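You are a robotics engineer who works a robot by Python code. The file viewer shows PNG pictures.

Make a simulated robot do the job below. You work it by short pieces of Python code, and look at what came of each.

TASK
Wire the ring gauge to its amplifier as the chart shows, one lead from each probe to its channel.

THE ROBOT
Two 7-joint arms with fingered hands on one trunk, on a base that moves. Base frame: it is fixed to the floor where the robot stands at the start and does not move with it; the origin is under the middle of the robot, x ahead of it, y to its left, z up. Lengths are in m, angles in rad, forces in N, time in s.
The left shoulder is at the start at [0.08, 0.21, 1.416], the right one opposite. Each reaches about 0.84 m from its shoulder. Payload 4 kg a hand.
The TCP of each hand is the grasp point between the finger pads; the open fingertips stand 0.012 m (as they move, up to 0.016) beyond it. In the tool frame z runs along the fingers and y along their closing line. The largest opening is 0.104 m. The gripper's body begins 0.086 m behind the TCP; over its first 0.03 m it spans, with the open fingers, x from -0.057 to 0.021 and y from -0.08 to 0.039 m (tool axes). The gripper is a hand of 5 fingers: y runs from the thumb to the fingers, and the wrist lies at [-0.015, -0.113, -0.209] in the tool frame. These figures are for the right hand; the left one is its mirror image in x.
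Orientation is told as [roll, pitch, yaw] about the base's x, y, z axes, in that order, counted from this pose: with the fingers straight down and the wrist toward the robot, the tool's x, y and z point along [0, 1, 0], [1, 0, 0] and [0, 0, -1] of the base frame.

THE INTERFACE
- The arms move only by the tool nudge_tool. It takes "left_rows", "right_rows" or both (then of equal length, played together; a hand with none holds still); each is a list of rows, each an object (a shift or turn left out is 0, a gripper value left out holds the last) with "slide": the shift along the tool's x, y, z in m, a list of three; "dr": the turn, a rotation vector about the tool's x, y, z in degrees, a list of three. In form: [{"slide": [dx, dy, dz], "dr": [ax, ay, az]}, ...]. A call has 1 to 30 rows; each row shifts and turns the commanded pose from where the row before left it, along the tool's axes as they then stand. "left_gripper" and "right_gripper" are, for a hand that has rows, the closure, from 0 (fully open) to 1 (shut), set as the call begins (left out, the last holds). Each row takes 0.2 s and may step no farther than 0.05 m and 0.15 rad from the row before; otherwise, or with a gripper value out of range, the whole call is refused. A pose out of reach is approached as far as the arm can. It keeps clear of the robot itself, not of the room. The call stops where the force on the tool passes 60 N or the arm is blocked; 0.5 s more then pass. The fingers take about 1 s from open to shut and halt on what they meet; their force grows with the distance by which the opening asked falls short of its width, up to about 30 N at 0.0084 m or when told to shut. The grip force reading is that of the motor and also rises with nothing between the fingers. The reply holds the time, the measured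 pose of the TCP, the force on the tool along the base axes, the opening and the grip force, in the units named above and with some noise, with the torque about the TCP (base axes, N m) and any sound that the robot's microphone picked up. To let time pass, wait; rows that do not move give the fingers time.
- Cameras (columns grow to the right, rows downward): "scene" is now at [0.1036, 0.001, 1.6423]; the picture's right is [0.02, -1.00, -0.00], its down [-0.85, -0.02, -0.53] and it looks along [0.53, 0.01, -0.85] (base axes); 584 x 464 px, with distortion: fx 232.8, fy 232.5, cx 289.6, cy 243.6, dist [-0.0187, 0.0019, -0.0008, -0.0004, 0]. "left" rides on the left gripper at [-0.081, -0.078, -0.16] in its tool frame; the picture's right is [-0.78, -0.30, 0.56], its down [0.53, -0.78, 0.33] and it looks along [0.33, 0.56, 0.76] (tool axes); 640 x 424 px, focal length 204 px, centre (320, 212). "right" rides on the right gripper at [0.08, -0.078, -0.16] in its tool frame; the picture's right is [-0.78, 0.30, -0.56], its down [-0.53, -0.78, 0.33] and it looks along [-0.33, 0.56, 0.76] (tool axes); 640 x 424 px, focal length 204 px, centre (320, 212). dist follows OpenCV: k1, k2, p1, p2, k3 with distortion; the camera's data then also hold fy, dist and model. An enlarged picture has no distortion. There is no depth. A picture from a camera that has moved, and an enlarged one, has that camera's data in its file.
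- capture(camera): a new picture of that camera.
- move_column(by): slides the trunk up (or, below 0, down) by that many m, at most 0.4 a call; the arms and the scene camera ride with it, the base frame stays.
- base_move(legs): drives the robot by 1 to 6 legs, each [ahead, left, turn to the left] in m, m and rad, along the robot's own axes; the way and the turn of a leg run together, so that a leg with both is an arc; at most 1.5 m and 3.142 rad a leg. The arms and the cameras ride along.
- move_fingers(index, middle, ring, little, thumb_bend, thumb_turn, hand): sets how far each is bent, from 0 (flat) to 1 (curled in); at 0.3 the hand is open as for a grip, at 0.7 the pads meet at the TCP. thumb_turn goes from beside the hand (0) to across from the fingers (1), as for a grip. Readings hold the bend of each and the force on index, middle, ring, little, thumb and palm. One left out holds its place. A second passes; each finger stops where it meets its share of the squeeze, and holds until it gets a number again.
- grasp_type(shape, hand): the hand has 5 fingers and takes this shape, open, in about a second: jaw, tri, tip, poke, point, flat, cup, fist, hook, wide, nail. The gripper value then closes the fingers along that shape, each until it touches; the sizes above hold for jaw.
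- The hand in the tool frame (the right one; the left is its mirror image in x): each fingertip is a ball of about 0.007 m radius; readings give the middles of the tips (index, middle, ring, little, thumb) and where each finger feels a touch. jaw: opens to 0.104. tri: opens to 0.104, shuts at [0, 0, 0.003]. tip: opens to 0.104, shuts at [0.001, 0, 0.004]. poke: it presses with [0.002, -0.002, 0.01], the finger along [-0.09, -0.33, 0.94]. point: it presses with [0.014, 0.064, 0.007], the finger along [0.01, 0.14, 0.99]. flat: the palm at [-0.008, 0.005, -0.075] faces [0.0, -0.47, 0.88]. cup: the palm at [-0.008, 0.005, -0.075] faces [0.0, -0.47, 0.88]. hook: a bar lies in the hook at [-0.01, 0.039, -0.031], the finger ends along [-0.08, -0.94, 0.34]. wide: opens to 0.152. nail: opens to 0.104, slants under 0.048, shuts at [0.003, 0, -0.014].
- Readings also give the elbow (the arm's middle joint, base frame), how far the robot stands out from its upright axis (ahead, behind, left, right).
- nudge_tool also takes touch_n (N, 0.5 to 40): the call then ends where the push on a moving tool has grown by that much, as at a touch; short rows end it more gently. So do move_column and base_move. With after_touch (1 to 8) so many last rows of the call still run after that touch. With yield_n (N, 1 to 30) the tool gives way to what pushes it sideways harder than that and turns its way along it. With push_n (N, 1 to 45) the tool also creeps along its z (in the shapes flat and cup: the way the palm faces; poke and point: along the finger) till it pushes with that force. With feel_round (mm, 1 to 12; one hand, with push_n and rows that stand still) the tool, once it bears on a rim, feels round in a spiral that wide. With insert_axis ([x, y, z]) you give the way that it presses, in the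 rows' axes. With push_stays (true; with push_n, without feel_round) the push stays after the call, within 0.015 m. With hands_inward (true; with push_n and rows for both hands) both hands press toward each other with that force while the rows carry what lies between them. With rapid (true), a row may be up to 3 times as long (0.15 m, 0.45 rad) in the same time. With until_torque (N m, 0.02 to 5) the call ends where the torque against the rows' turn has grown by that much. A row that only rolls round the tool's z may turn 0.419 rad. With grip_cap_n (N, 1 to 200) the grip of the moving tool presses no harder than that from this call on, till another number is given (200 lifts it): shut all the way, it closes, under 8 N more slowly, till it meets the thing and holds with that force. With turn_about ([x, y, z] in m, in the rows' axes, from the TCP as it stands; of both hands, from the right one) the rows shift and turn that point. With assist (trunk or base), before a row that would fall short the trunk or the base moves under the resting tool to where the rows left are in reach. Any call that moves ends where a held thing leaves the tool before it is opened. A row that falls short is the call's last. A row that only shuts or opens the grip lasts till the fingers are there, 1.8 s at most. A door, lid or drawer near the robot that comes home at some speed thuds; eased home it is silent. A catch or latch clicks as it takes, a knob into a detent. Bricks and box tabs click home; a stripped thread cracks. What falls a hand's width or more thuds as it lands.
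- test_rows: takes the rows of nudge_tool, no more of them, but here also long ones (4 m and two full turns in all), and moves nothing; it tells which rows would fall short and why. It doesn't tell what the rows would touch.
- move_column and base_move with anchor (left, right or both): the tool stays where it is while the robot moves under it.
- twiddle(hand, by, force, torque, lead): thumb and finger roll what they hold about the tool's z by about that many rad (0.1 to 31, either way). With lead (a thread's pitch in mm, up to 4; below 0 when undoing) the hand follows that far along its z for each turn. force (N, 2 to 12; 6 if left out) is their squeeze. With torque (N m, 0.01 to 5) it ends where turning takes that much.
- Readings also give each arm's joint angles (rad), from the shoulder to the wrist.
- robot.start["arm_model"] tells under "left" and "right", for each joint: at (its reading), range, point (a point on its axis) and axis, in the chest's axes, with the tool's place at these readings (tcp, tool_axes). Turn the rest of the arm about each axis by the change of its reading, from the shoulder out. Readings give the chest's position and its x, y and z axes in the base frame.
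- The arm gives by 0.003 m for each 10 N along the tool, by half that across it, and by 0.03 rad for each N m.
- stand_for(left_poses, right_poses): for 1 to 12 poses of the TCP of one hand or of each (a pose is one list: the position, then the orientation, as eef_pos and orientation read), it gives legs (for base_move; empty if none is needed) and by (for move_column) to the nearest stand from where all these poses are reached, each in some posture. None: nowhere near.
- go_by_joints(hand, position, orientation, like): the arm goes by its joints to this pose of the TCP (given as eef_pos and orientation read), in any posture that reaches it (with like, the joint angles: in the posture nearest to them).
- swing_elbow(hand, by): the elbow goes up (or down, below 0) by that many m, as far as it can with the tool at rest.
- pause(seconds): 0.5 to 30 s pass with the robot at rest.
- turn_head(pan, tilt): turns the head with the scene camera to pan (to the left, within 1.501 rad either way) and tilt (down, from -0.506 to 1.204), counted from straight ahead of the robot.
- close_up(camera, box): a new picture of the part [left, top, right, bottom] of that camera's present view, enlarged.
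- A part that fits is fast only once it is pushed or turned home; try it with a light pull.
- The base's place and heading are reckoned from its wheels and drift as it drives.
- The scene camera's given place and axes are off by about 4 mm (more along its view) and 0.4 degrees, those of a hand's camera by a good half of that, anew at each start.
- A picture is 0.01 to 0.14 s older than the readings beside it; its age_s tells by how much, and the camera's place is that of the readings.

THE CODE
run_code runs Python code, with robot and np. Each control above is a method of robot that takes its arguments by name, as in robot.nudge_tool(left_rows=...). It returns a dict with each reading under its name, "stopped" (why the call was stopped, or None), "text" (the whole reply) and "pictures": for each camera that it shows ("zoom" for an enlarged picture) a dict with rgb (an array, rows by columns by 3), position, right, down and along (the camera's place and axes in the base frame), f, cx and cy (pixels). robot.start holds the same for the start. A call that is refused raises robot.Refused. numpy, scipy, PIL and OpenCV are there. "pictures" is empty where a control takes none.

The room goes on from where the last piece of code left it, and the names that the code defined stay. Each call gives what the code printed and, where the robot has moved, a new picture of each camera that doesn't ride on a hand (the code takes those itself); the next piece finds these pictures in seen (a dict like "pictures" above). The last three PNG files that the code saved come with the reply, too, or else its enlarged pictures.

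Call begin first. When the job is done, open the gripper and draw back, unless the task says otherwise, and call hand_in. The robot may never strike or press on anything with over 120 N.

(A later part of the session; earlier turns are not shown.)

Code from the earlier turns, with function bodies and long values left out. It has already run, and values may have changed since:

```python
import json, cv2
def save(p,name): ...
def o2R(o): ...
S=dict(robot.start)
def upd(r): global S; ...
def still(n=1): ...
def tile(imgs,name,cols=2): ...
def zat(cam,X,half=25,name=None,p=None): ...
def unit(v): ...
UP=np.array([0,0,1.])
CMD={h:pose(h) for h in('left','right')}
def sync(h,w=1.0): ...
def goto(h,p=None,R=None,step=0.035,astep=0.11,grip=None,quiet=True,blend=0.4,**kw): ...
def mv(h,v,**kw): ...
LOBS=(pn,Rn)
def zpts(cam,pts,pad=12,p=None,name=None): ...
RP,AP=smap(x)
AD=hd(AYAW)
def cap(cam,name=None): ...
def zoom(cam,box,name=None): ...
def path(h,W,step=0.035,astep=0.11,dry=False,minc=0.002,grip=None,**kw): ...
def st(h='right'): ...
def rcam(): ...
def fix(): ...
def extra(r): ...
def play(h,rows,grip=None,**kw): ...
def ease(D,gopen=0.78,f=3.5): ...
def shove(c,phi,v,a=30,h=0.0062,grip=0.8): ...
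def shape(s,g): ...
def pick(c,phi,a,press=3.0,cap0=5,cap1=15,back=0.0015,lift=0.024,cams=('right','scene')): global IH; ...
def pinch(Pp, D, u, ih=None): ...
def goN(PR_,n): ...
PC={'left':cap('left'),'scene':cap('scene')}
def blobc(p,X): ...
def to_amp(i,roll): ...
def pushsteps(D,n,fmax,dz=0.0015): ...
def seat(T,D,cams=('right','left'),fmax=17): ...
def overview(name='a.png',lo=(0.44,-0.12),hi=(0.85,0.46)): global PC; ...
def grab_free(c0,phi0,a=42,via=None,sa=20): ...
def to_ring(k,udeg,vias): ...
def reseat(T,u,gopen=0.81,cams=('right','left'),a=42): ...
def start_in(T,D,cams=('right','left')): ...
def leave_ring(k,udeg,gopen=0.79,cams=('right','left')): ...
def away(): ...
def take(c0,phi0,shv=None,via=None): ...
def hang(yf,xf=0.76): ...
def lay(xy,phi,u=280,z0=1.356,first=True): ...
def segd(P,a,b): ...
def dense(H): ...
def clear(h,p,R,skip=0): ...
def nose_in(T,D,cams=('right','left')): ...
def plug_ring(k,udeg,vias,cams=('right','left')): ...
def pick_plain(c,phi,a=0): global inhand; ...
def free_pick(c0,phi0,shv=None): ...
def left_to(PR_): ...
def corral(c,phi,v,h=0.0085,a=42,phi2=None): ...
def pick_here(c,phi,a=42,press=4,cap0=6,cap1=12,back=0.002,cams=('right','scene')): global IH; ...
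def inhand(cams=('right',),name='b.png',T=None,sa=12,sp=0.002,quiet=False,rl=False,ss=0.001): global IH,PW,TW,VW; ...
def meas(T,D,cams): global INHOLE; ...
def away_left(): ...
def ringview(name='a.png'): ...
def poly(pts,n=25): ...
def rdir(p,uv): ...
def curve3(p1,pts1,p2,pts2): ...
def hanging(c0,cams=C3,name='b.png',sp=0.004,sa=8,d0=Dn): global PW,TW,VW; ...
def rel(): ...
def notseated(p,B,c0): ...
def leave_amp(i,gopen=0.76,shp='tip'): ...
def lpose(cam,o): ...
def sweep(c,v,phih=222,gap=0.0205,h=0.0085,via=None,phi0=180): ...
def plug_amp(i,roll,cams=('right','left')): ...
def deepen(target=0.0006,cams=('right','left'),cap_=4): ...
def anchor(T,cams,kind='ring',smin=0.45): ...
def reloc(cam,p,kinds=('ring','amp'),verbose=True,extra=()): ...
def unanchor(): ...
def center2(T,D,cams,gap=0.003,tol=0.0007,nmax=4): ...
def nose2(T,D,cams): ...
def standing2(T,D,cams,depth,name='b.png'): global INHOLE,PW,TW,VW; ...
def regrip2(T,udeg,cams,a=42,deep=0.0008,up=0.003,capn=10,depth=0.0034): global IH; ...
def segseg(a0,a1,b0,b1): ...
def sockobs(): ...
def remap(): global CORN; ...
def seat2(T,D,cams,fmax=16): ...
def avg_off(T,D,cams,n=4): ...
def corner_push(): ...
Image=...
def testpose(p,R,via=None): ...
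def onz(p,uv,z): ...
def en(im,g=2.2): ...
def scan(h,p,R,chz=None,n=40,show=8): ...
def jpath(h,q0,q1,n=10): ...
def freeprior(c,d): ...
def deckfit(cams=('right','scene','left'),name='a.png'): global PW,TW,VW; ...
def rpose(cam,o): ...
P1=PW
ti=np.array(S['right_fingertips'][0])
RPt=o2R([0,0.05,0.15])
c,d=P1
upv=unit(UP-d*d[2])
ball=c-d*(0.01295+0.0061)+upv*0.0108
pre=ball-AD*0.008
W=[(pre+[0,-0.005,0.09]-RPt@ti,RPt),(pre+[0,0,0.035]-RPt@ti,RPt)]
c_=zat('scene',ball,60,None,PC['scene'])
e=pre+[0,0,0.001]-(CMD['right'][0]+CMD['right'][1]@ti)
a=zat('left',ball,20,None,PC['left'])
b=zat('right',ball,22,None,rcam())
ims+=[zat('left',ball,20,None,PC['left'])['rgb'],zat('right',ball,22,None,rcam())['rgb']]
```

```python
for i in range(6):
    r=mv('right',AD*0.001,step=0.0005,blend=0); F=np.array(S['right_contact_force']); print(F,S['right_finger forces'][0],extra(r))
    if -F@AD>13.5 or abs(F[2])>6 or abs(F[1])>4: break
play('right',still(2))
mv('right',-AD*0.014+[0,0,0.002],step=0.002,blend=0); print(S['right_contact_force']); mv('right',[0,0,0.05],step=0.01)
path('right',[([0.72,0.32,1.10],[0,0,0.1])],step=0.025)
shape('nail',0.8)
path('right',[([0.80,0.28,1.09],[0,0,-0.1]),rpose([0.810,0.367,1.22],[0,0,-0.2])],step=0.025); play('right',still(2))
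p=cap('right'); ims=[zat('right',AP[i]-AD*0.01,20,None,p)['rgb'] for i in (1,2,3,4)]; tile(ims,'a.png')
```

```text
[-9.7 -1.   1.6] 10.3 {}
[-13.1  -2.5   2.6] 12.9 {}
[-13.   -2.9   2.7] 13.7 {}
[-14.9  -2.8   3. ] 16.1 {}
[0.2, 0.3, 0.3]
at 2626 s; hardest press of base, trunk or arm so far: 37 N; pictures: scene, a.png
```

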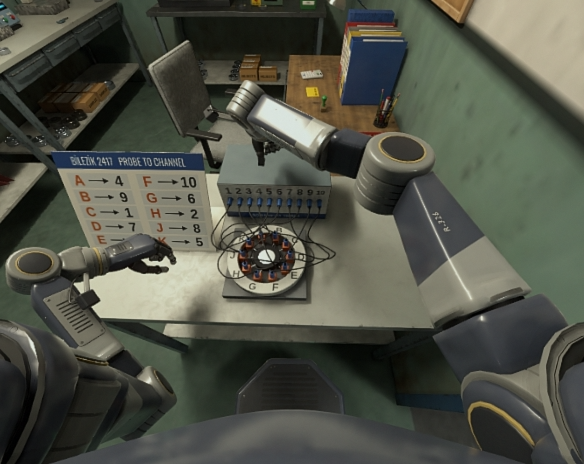

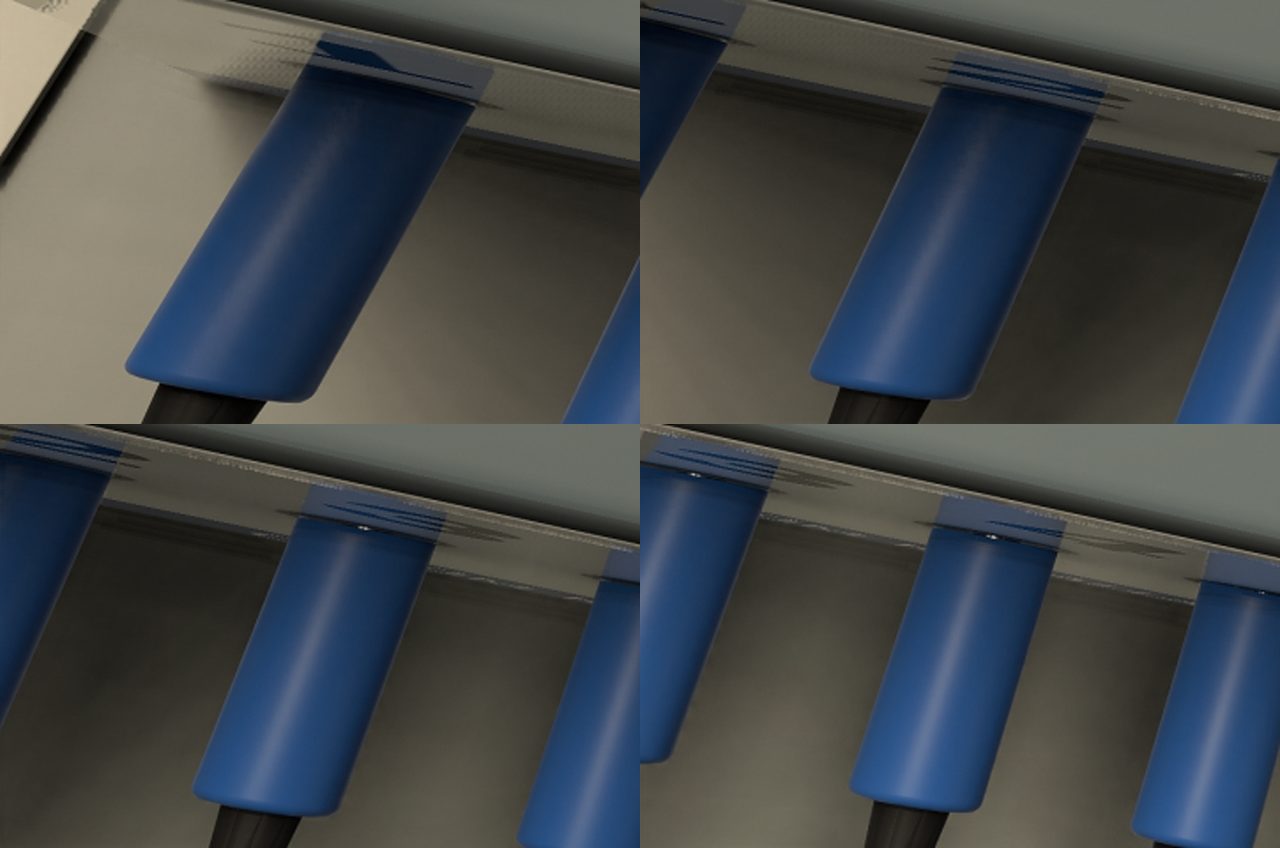

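```python
path('right',[rpose([0.69,0.29,1.24],[0,0,0.0])],step=0.025); play('right',still(2))
p=cap('right')
# rectified top view on the plane z=0.92, from several enlarged pieces
def topview(cam,p,x0,x1,y0,y1,zp,ppm=3400):
    H=int((x1-x0)*ppm); Wd=int((y1-y0)*ppm); out=np.zeros((H,Wd,3),np.uint8)
    xs=x1-np.arange(H)/ppm; ys=y1-np.arange(Wd)/ppm
    for i0,i1 in [(0,H//2),(H//2,H)]:
        for j0,j1 in [(0,Wd//3),(Wd//3,2*Wd//3),(2*Wd//3,Wd)]:
            cs=[np.array([xs[i],ys[j],zp]) for i in (i0,i1-1) for j in (j0,j1-1)]
            z=zpts(cam,cs,pad=4,p=p)
            X,Y=np.meshgrid(xs[i0:i1],ys[j0:j1],indexing='ij'); V=np.stack([X,Y,np.full_like(X,zp)],-1)-z['position']
            w=V@z['along']; mx=(z['cx']+z['f']*(V@z['right'])/w).astype(np.float32); my=(z['cy']+z['f']*(V@z['down'])/w).astype(np.float32)
            out[i0:i1,j0:j1]=cv2.remap(z['rgb'],mx,my,cv2.INTER_LINEAR)
    return out
im=topview('right',p,0.52,0.83,0.03,0.46,0.92,3000); Image.fromarray(en(im)).save('a.png'); save(p,'b.png')
```

```text
at 2628 s; hardest press of base, trunk or arm so far: 37 N; pictures: scene, a.png, b.png
```

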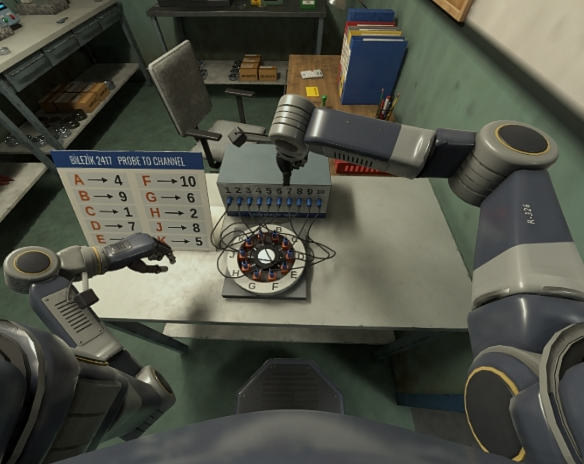

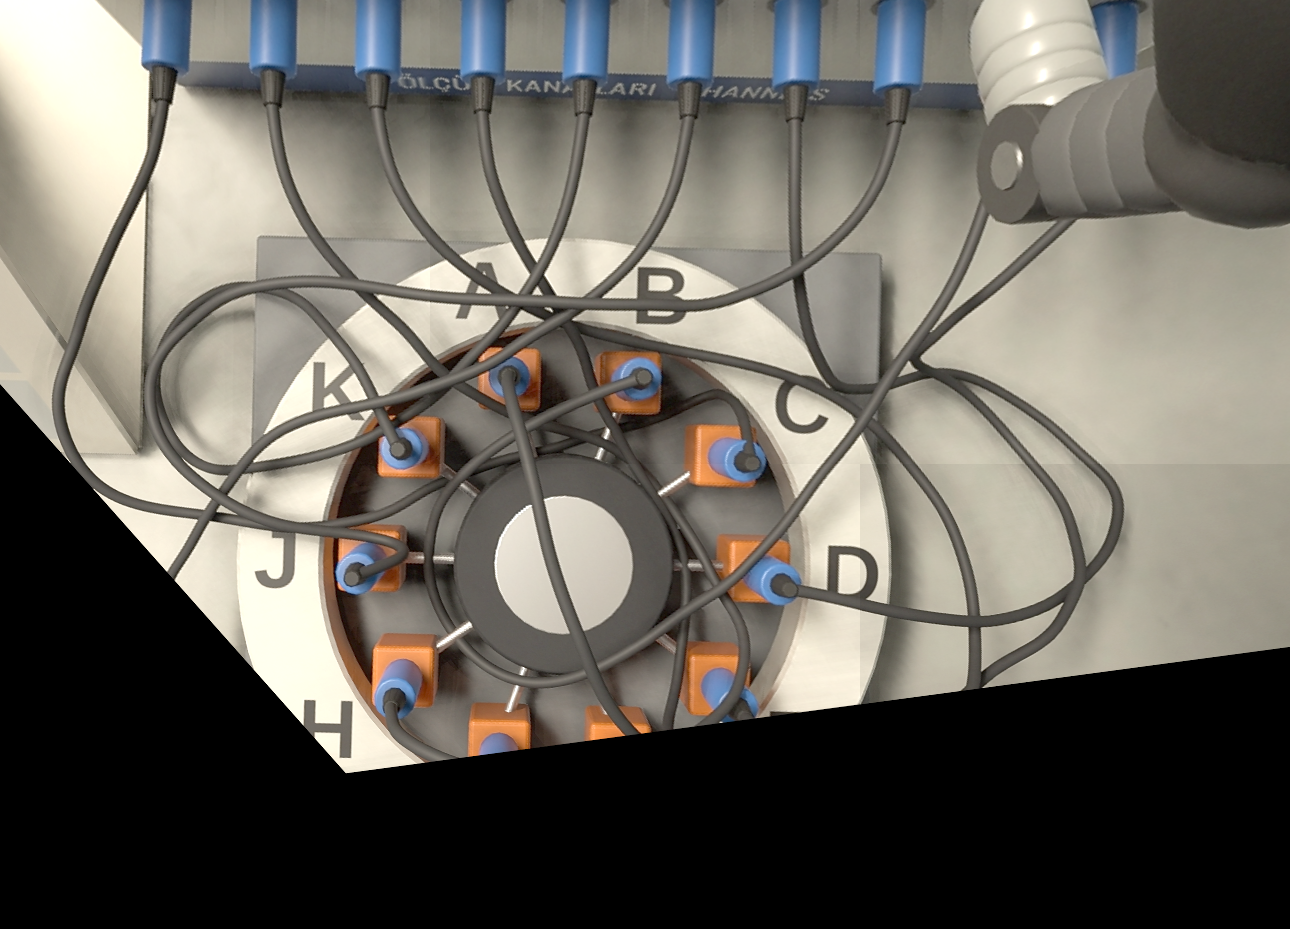

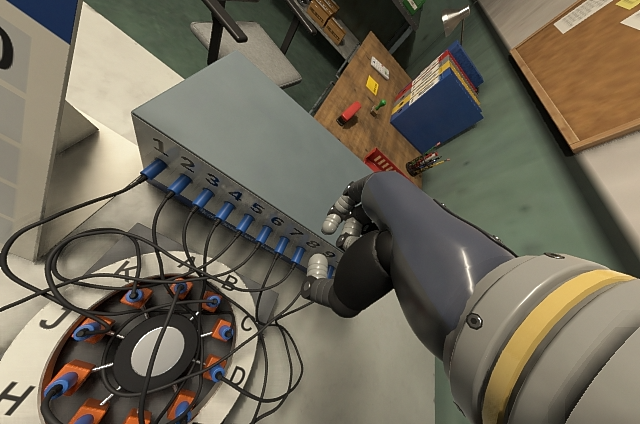

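```python
path('right',[rpose([0.575,0.24,1.27],[0,0.1,0.0])],step=0.025); play('right',still(2))
p=cap('right'); im=topview('right',p,0.52,0.80,0.05,0.46,0.92,3000); Image.fromarray(en(im)).save('a.png'); st()
```

```text
right p=[0.6346 0.1604 1.1022] o=[0.002 0.099 0.   ] F=[0.7, 0.1, -0.4] M=[-0.01, -0.01, 0.0] gap=0.0205 gf=0.1 ff=[0.1, 0.0, 0.0, 0.0, 0.0, 0.0] t=2630.3 
   q [0.435, 1.667, -1.475, 1.887, 1.147, -1.562, 1.442] elbow [0.5261, -0.1538, 1.3072]
at 2630 s; hardest press of base, trunk or arm so far: 37 N; pictures: scene, a.png
```

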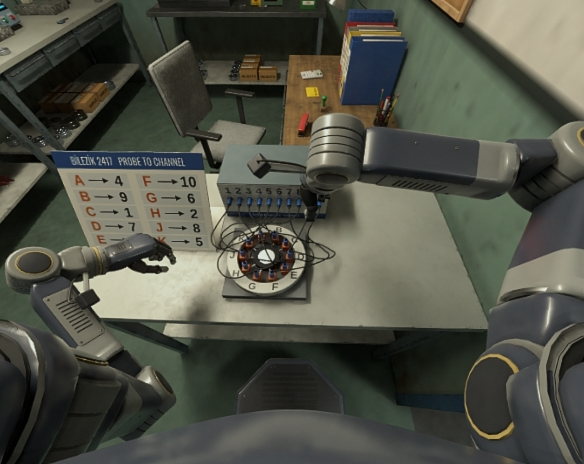

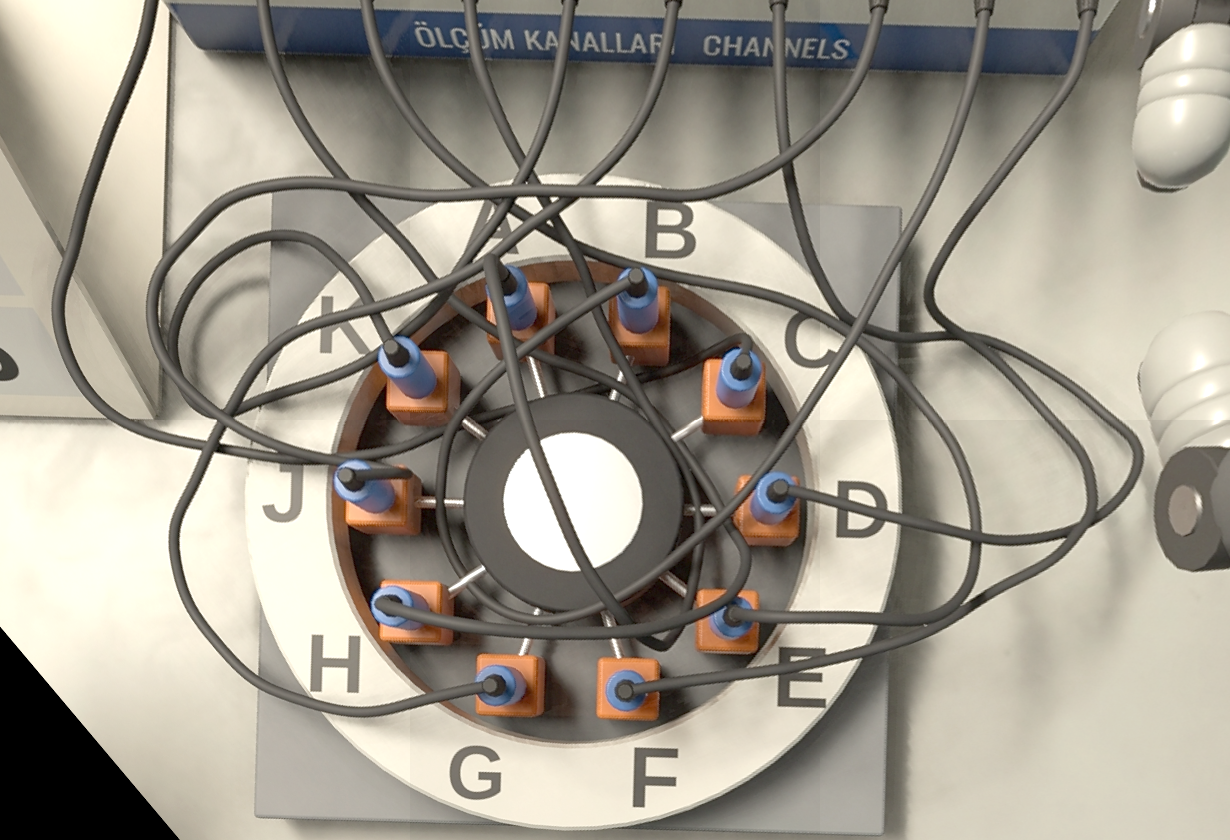

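```python
left_to(lpose((0.40,0.53,0.985),[0,-0.7,-0.5]))
W=[([0.66,0.02,1.08],[-0.3,0,0.9]),([0.66,-0.02,1.03],[-0.9,0,1.6]),rpose([0.62,-0.12,0.985],[-1.0,0,1.9])]
print(W[-1][0]); print(path('right',W,dry=True))
path('right',W,step=0.025,astep=0.09); play('right',still(2)); st()
pr=cap('right'); pl=PC['left']
def plugshot(cam,p,k):
    X=RP[k]+[0,0,0.012]; z=zat(cam,X,16,None,p)
    # upright crop
    v=unit(X-z['position']); rt=unit(np.cross(v,UP)); up=np.cross(rt,v); n=300; s=0.05/n
    A,B=np.meshgrid((np.arange(250)-125)*s,(150-np.arange(n))*s); V=X+A[...,None]*rt+B[...,None]*up-z['position']; w=V@z['along']
    im=cv2.remap(z['rgb'],(z['cx']+z['f']*(V@z['right'])/w).astype(np.float32),(z['cy']+z['f']*(V@z['down'])/w).astype(np.float32),cv2.INTER_LINEAR)
    im=en(im); cv2.putText(im,k,(5,25),0,0.9,(255,255,0),2); return im
tile([plugshot('right',pr,k) for k in 'ABCDEFGHJK'],'a.png',5); tile([plugshot('left',pl,k) for k in 'ABCDEFGHJK'],'b.png',5)
```

```text
[0.7631 0.0113 0.9659]
every row is in reach {'table': 0.107, 'chart': 0.317, 'wall': 0.185, 'ring': 0.139, 'cab': 0.203, 'chart2': 0.282, 'chart3': 0.264, 'under': 0.137, 'amp': 0.084, 'plugs': 0.078}
True
right p=[0.7611 0.0082 0.9672] o=[-1.002  0.001  1.898] F=[-0.3, -0.2, 0.5] M=[0.02, 0.02, 0.03] gap=0.0205 gf=0.0 ff=[0.1, 0.0, 0.1, 0.1, 0.1, 0.0] t=2638.5 
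   q [1.126, 0.991, -1.569, 1.361, 2.065, -0.826, -2.501] elbow [0.3519, -0.2435, 1.1148]
at 2639 s; hardest press of base, trunk or arm so far: 37 N; pictures: scene, a.png, b.png
```

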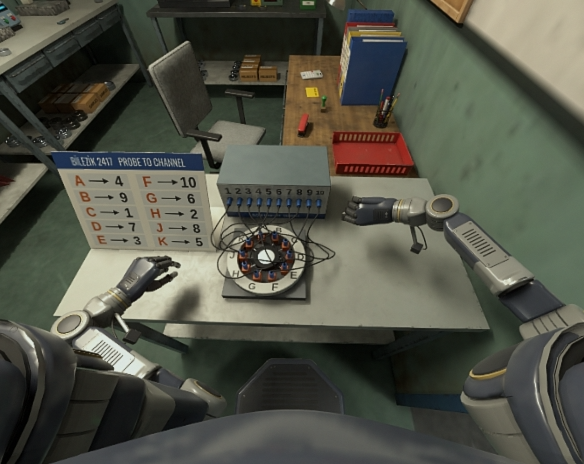

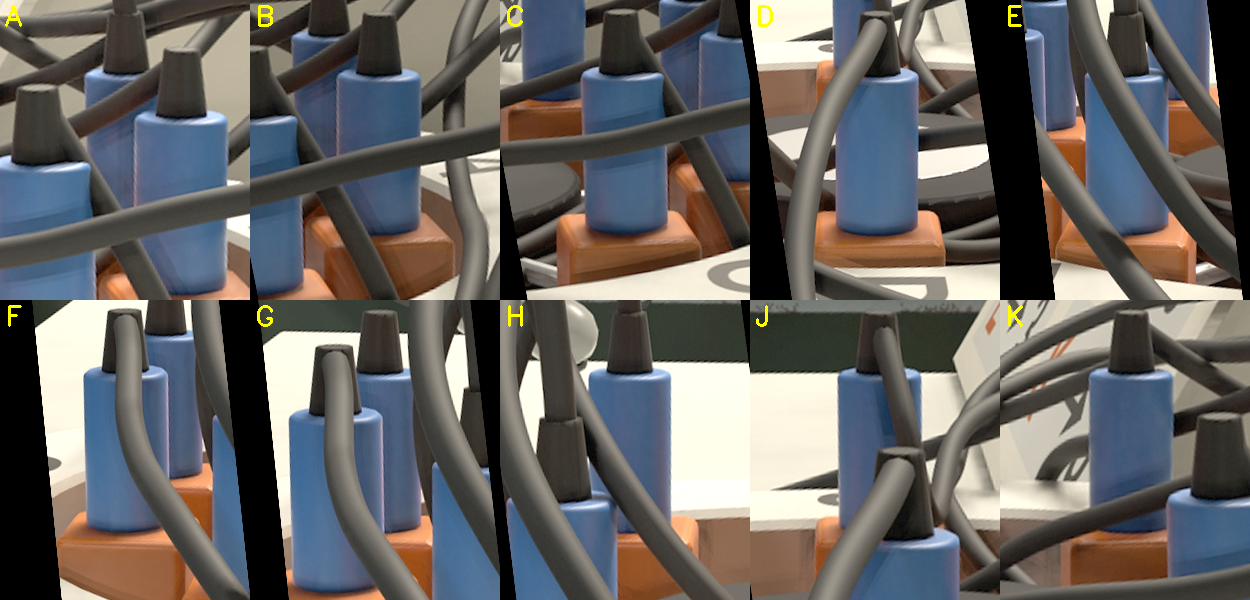

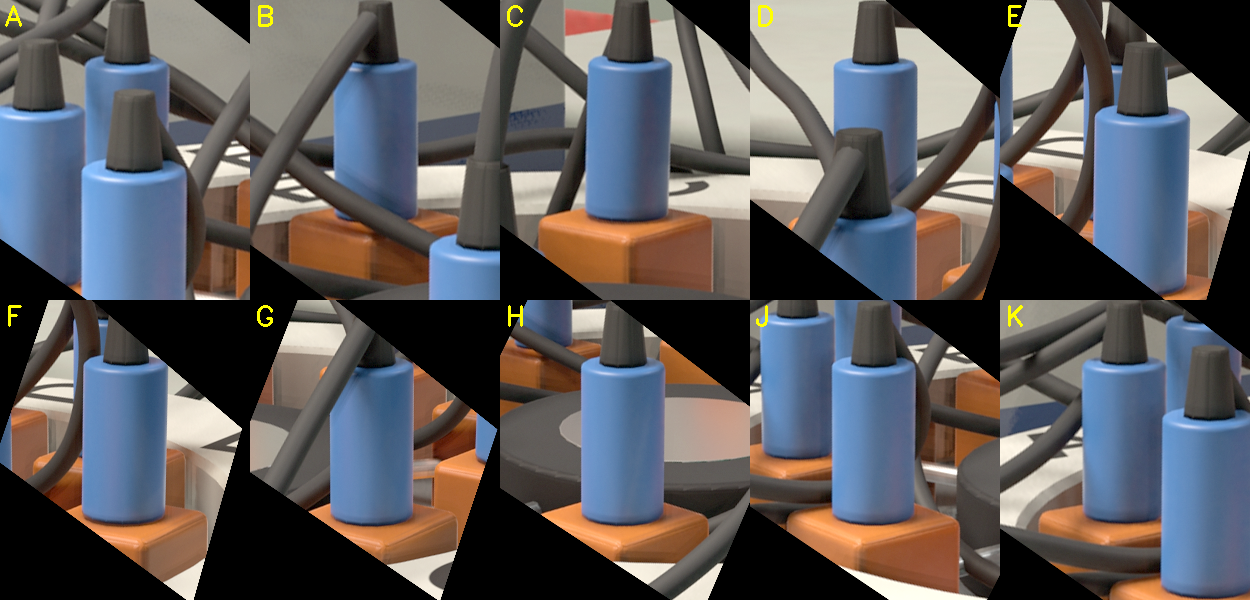

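```python
path('right',[([0.68,-0.04,1.06],[-0.6,0,1.4]),([0.58,-0.06,1.09],[0,-0.2,0.4])],step=0.025,astep=0.09); st()
sync('left'); path('left',[([0.55,0.58,1.0],[0,-0.5,-0.5]),([0.53,0.62,1.09],[0,-0.3,-0.4])],step=0.025)
for h in ('right','left'):
    upd(robot.grasp_type(shape='jaw',hand=h)); sync(h); play(h,still(3),grip=0.0)
r=upd(robot.pause(seconds=5)); print(extra(r),S['left_finger_gap'],S['right_finger_gap'],S['left_contact_force'],S['right_contact_force'],S['hardest press of base, trunk or arm so far'])
a=zoom('scene',[40,130,360,320],'a.png'); b=zoom('scene',[200,175,345,300],'b.png')
Image.fromarray(robot.start['pictures']['scene']['rgb']).resize((1168,928)).save('c.png')
```

```text
right p=[ 0.5803 -0.0591  1.091 ] o=[-0.004 -0.198  0.4  ] F=[0.3, -0.8, 0.2] M=[-0.04, 0.06, -0.01] gap=0.0205 gf=0.1 ff=[0.1, 0.1, 0.0, 0.1, 0.1, 0.0] t=2643.7 
   q [1.702, 1.791, -1.712, 2.269, 1.429, -0.492, 0.284] elbow [0.2049, -0.2976, 1.348]
{} 0.0982 0.0975 [-0.3, -0.2, 0.3] [0.6, -0.5, 0.3] 37 N
at 2657 s; hardest press of base, trunk or arm so far: 37 N; pictures: scene, a.png, b.png, c.png
```

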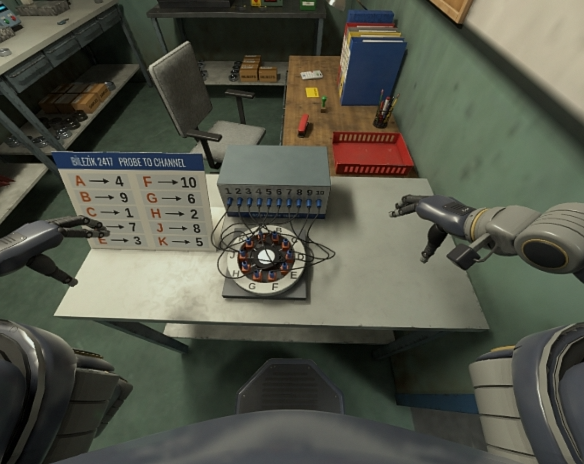

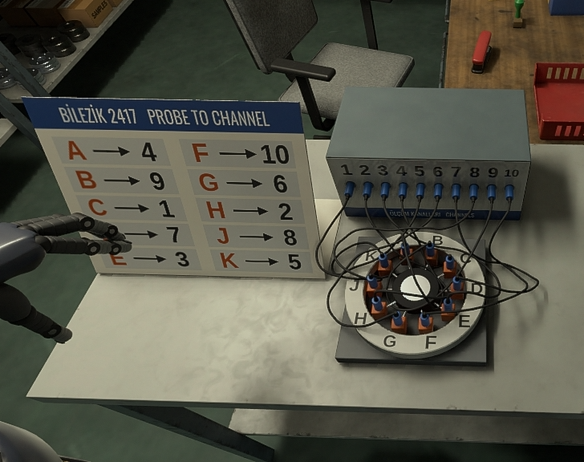

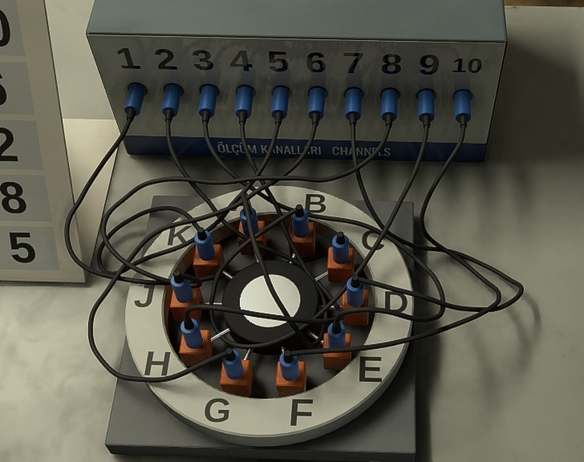

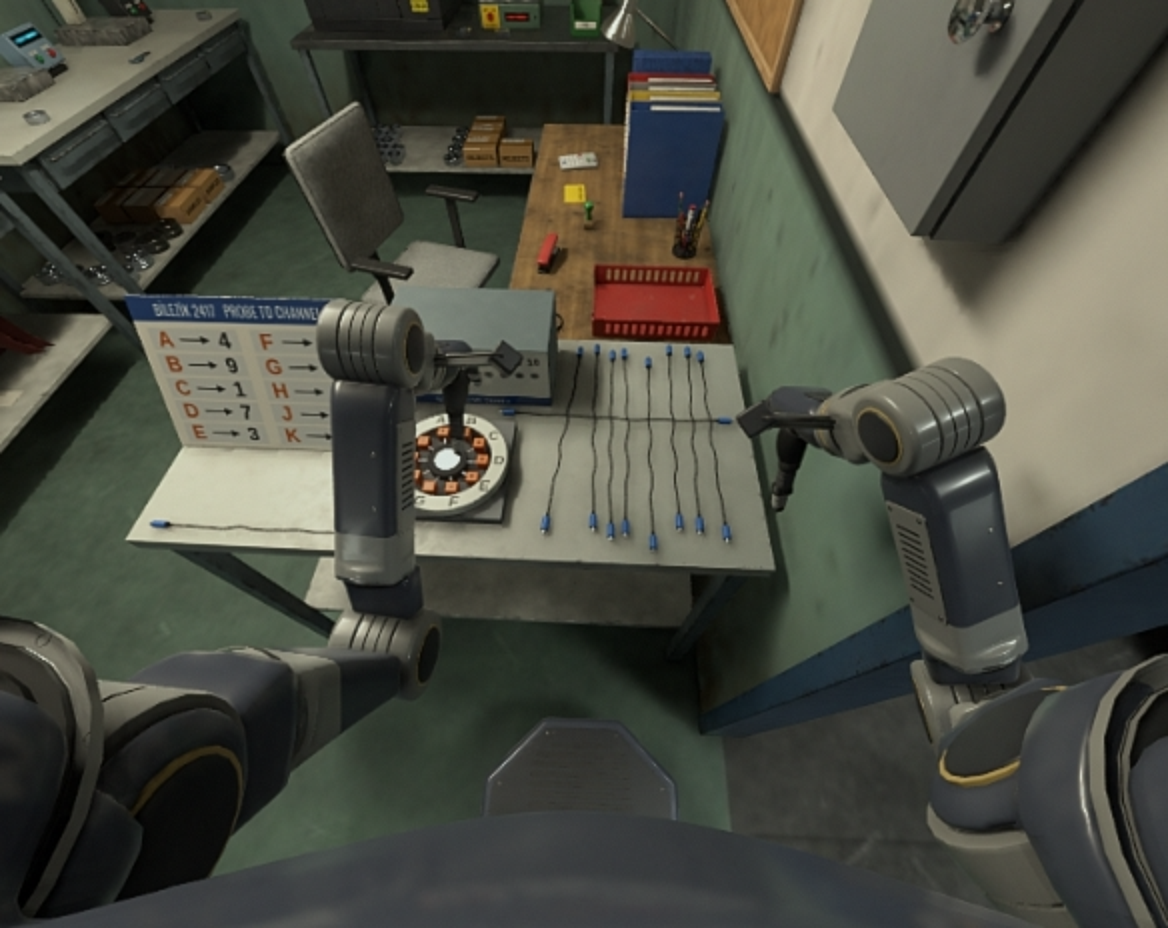

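Request:
hand_in()

```text
Handed in.
```

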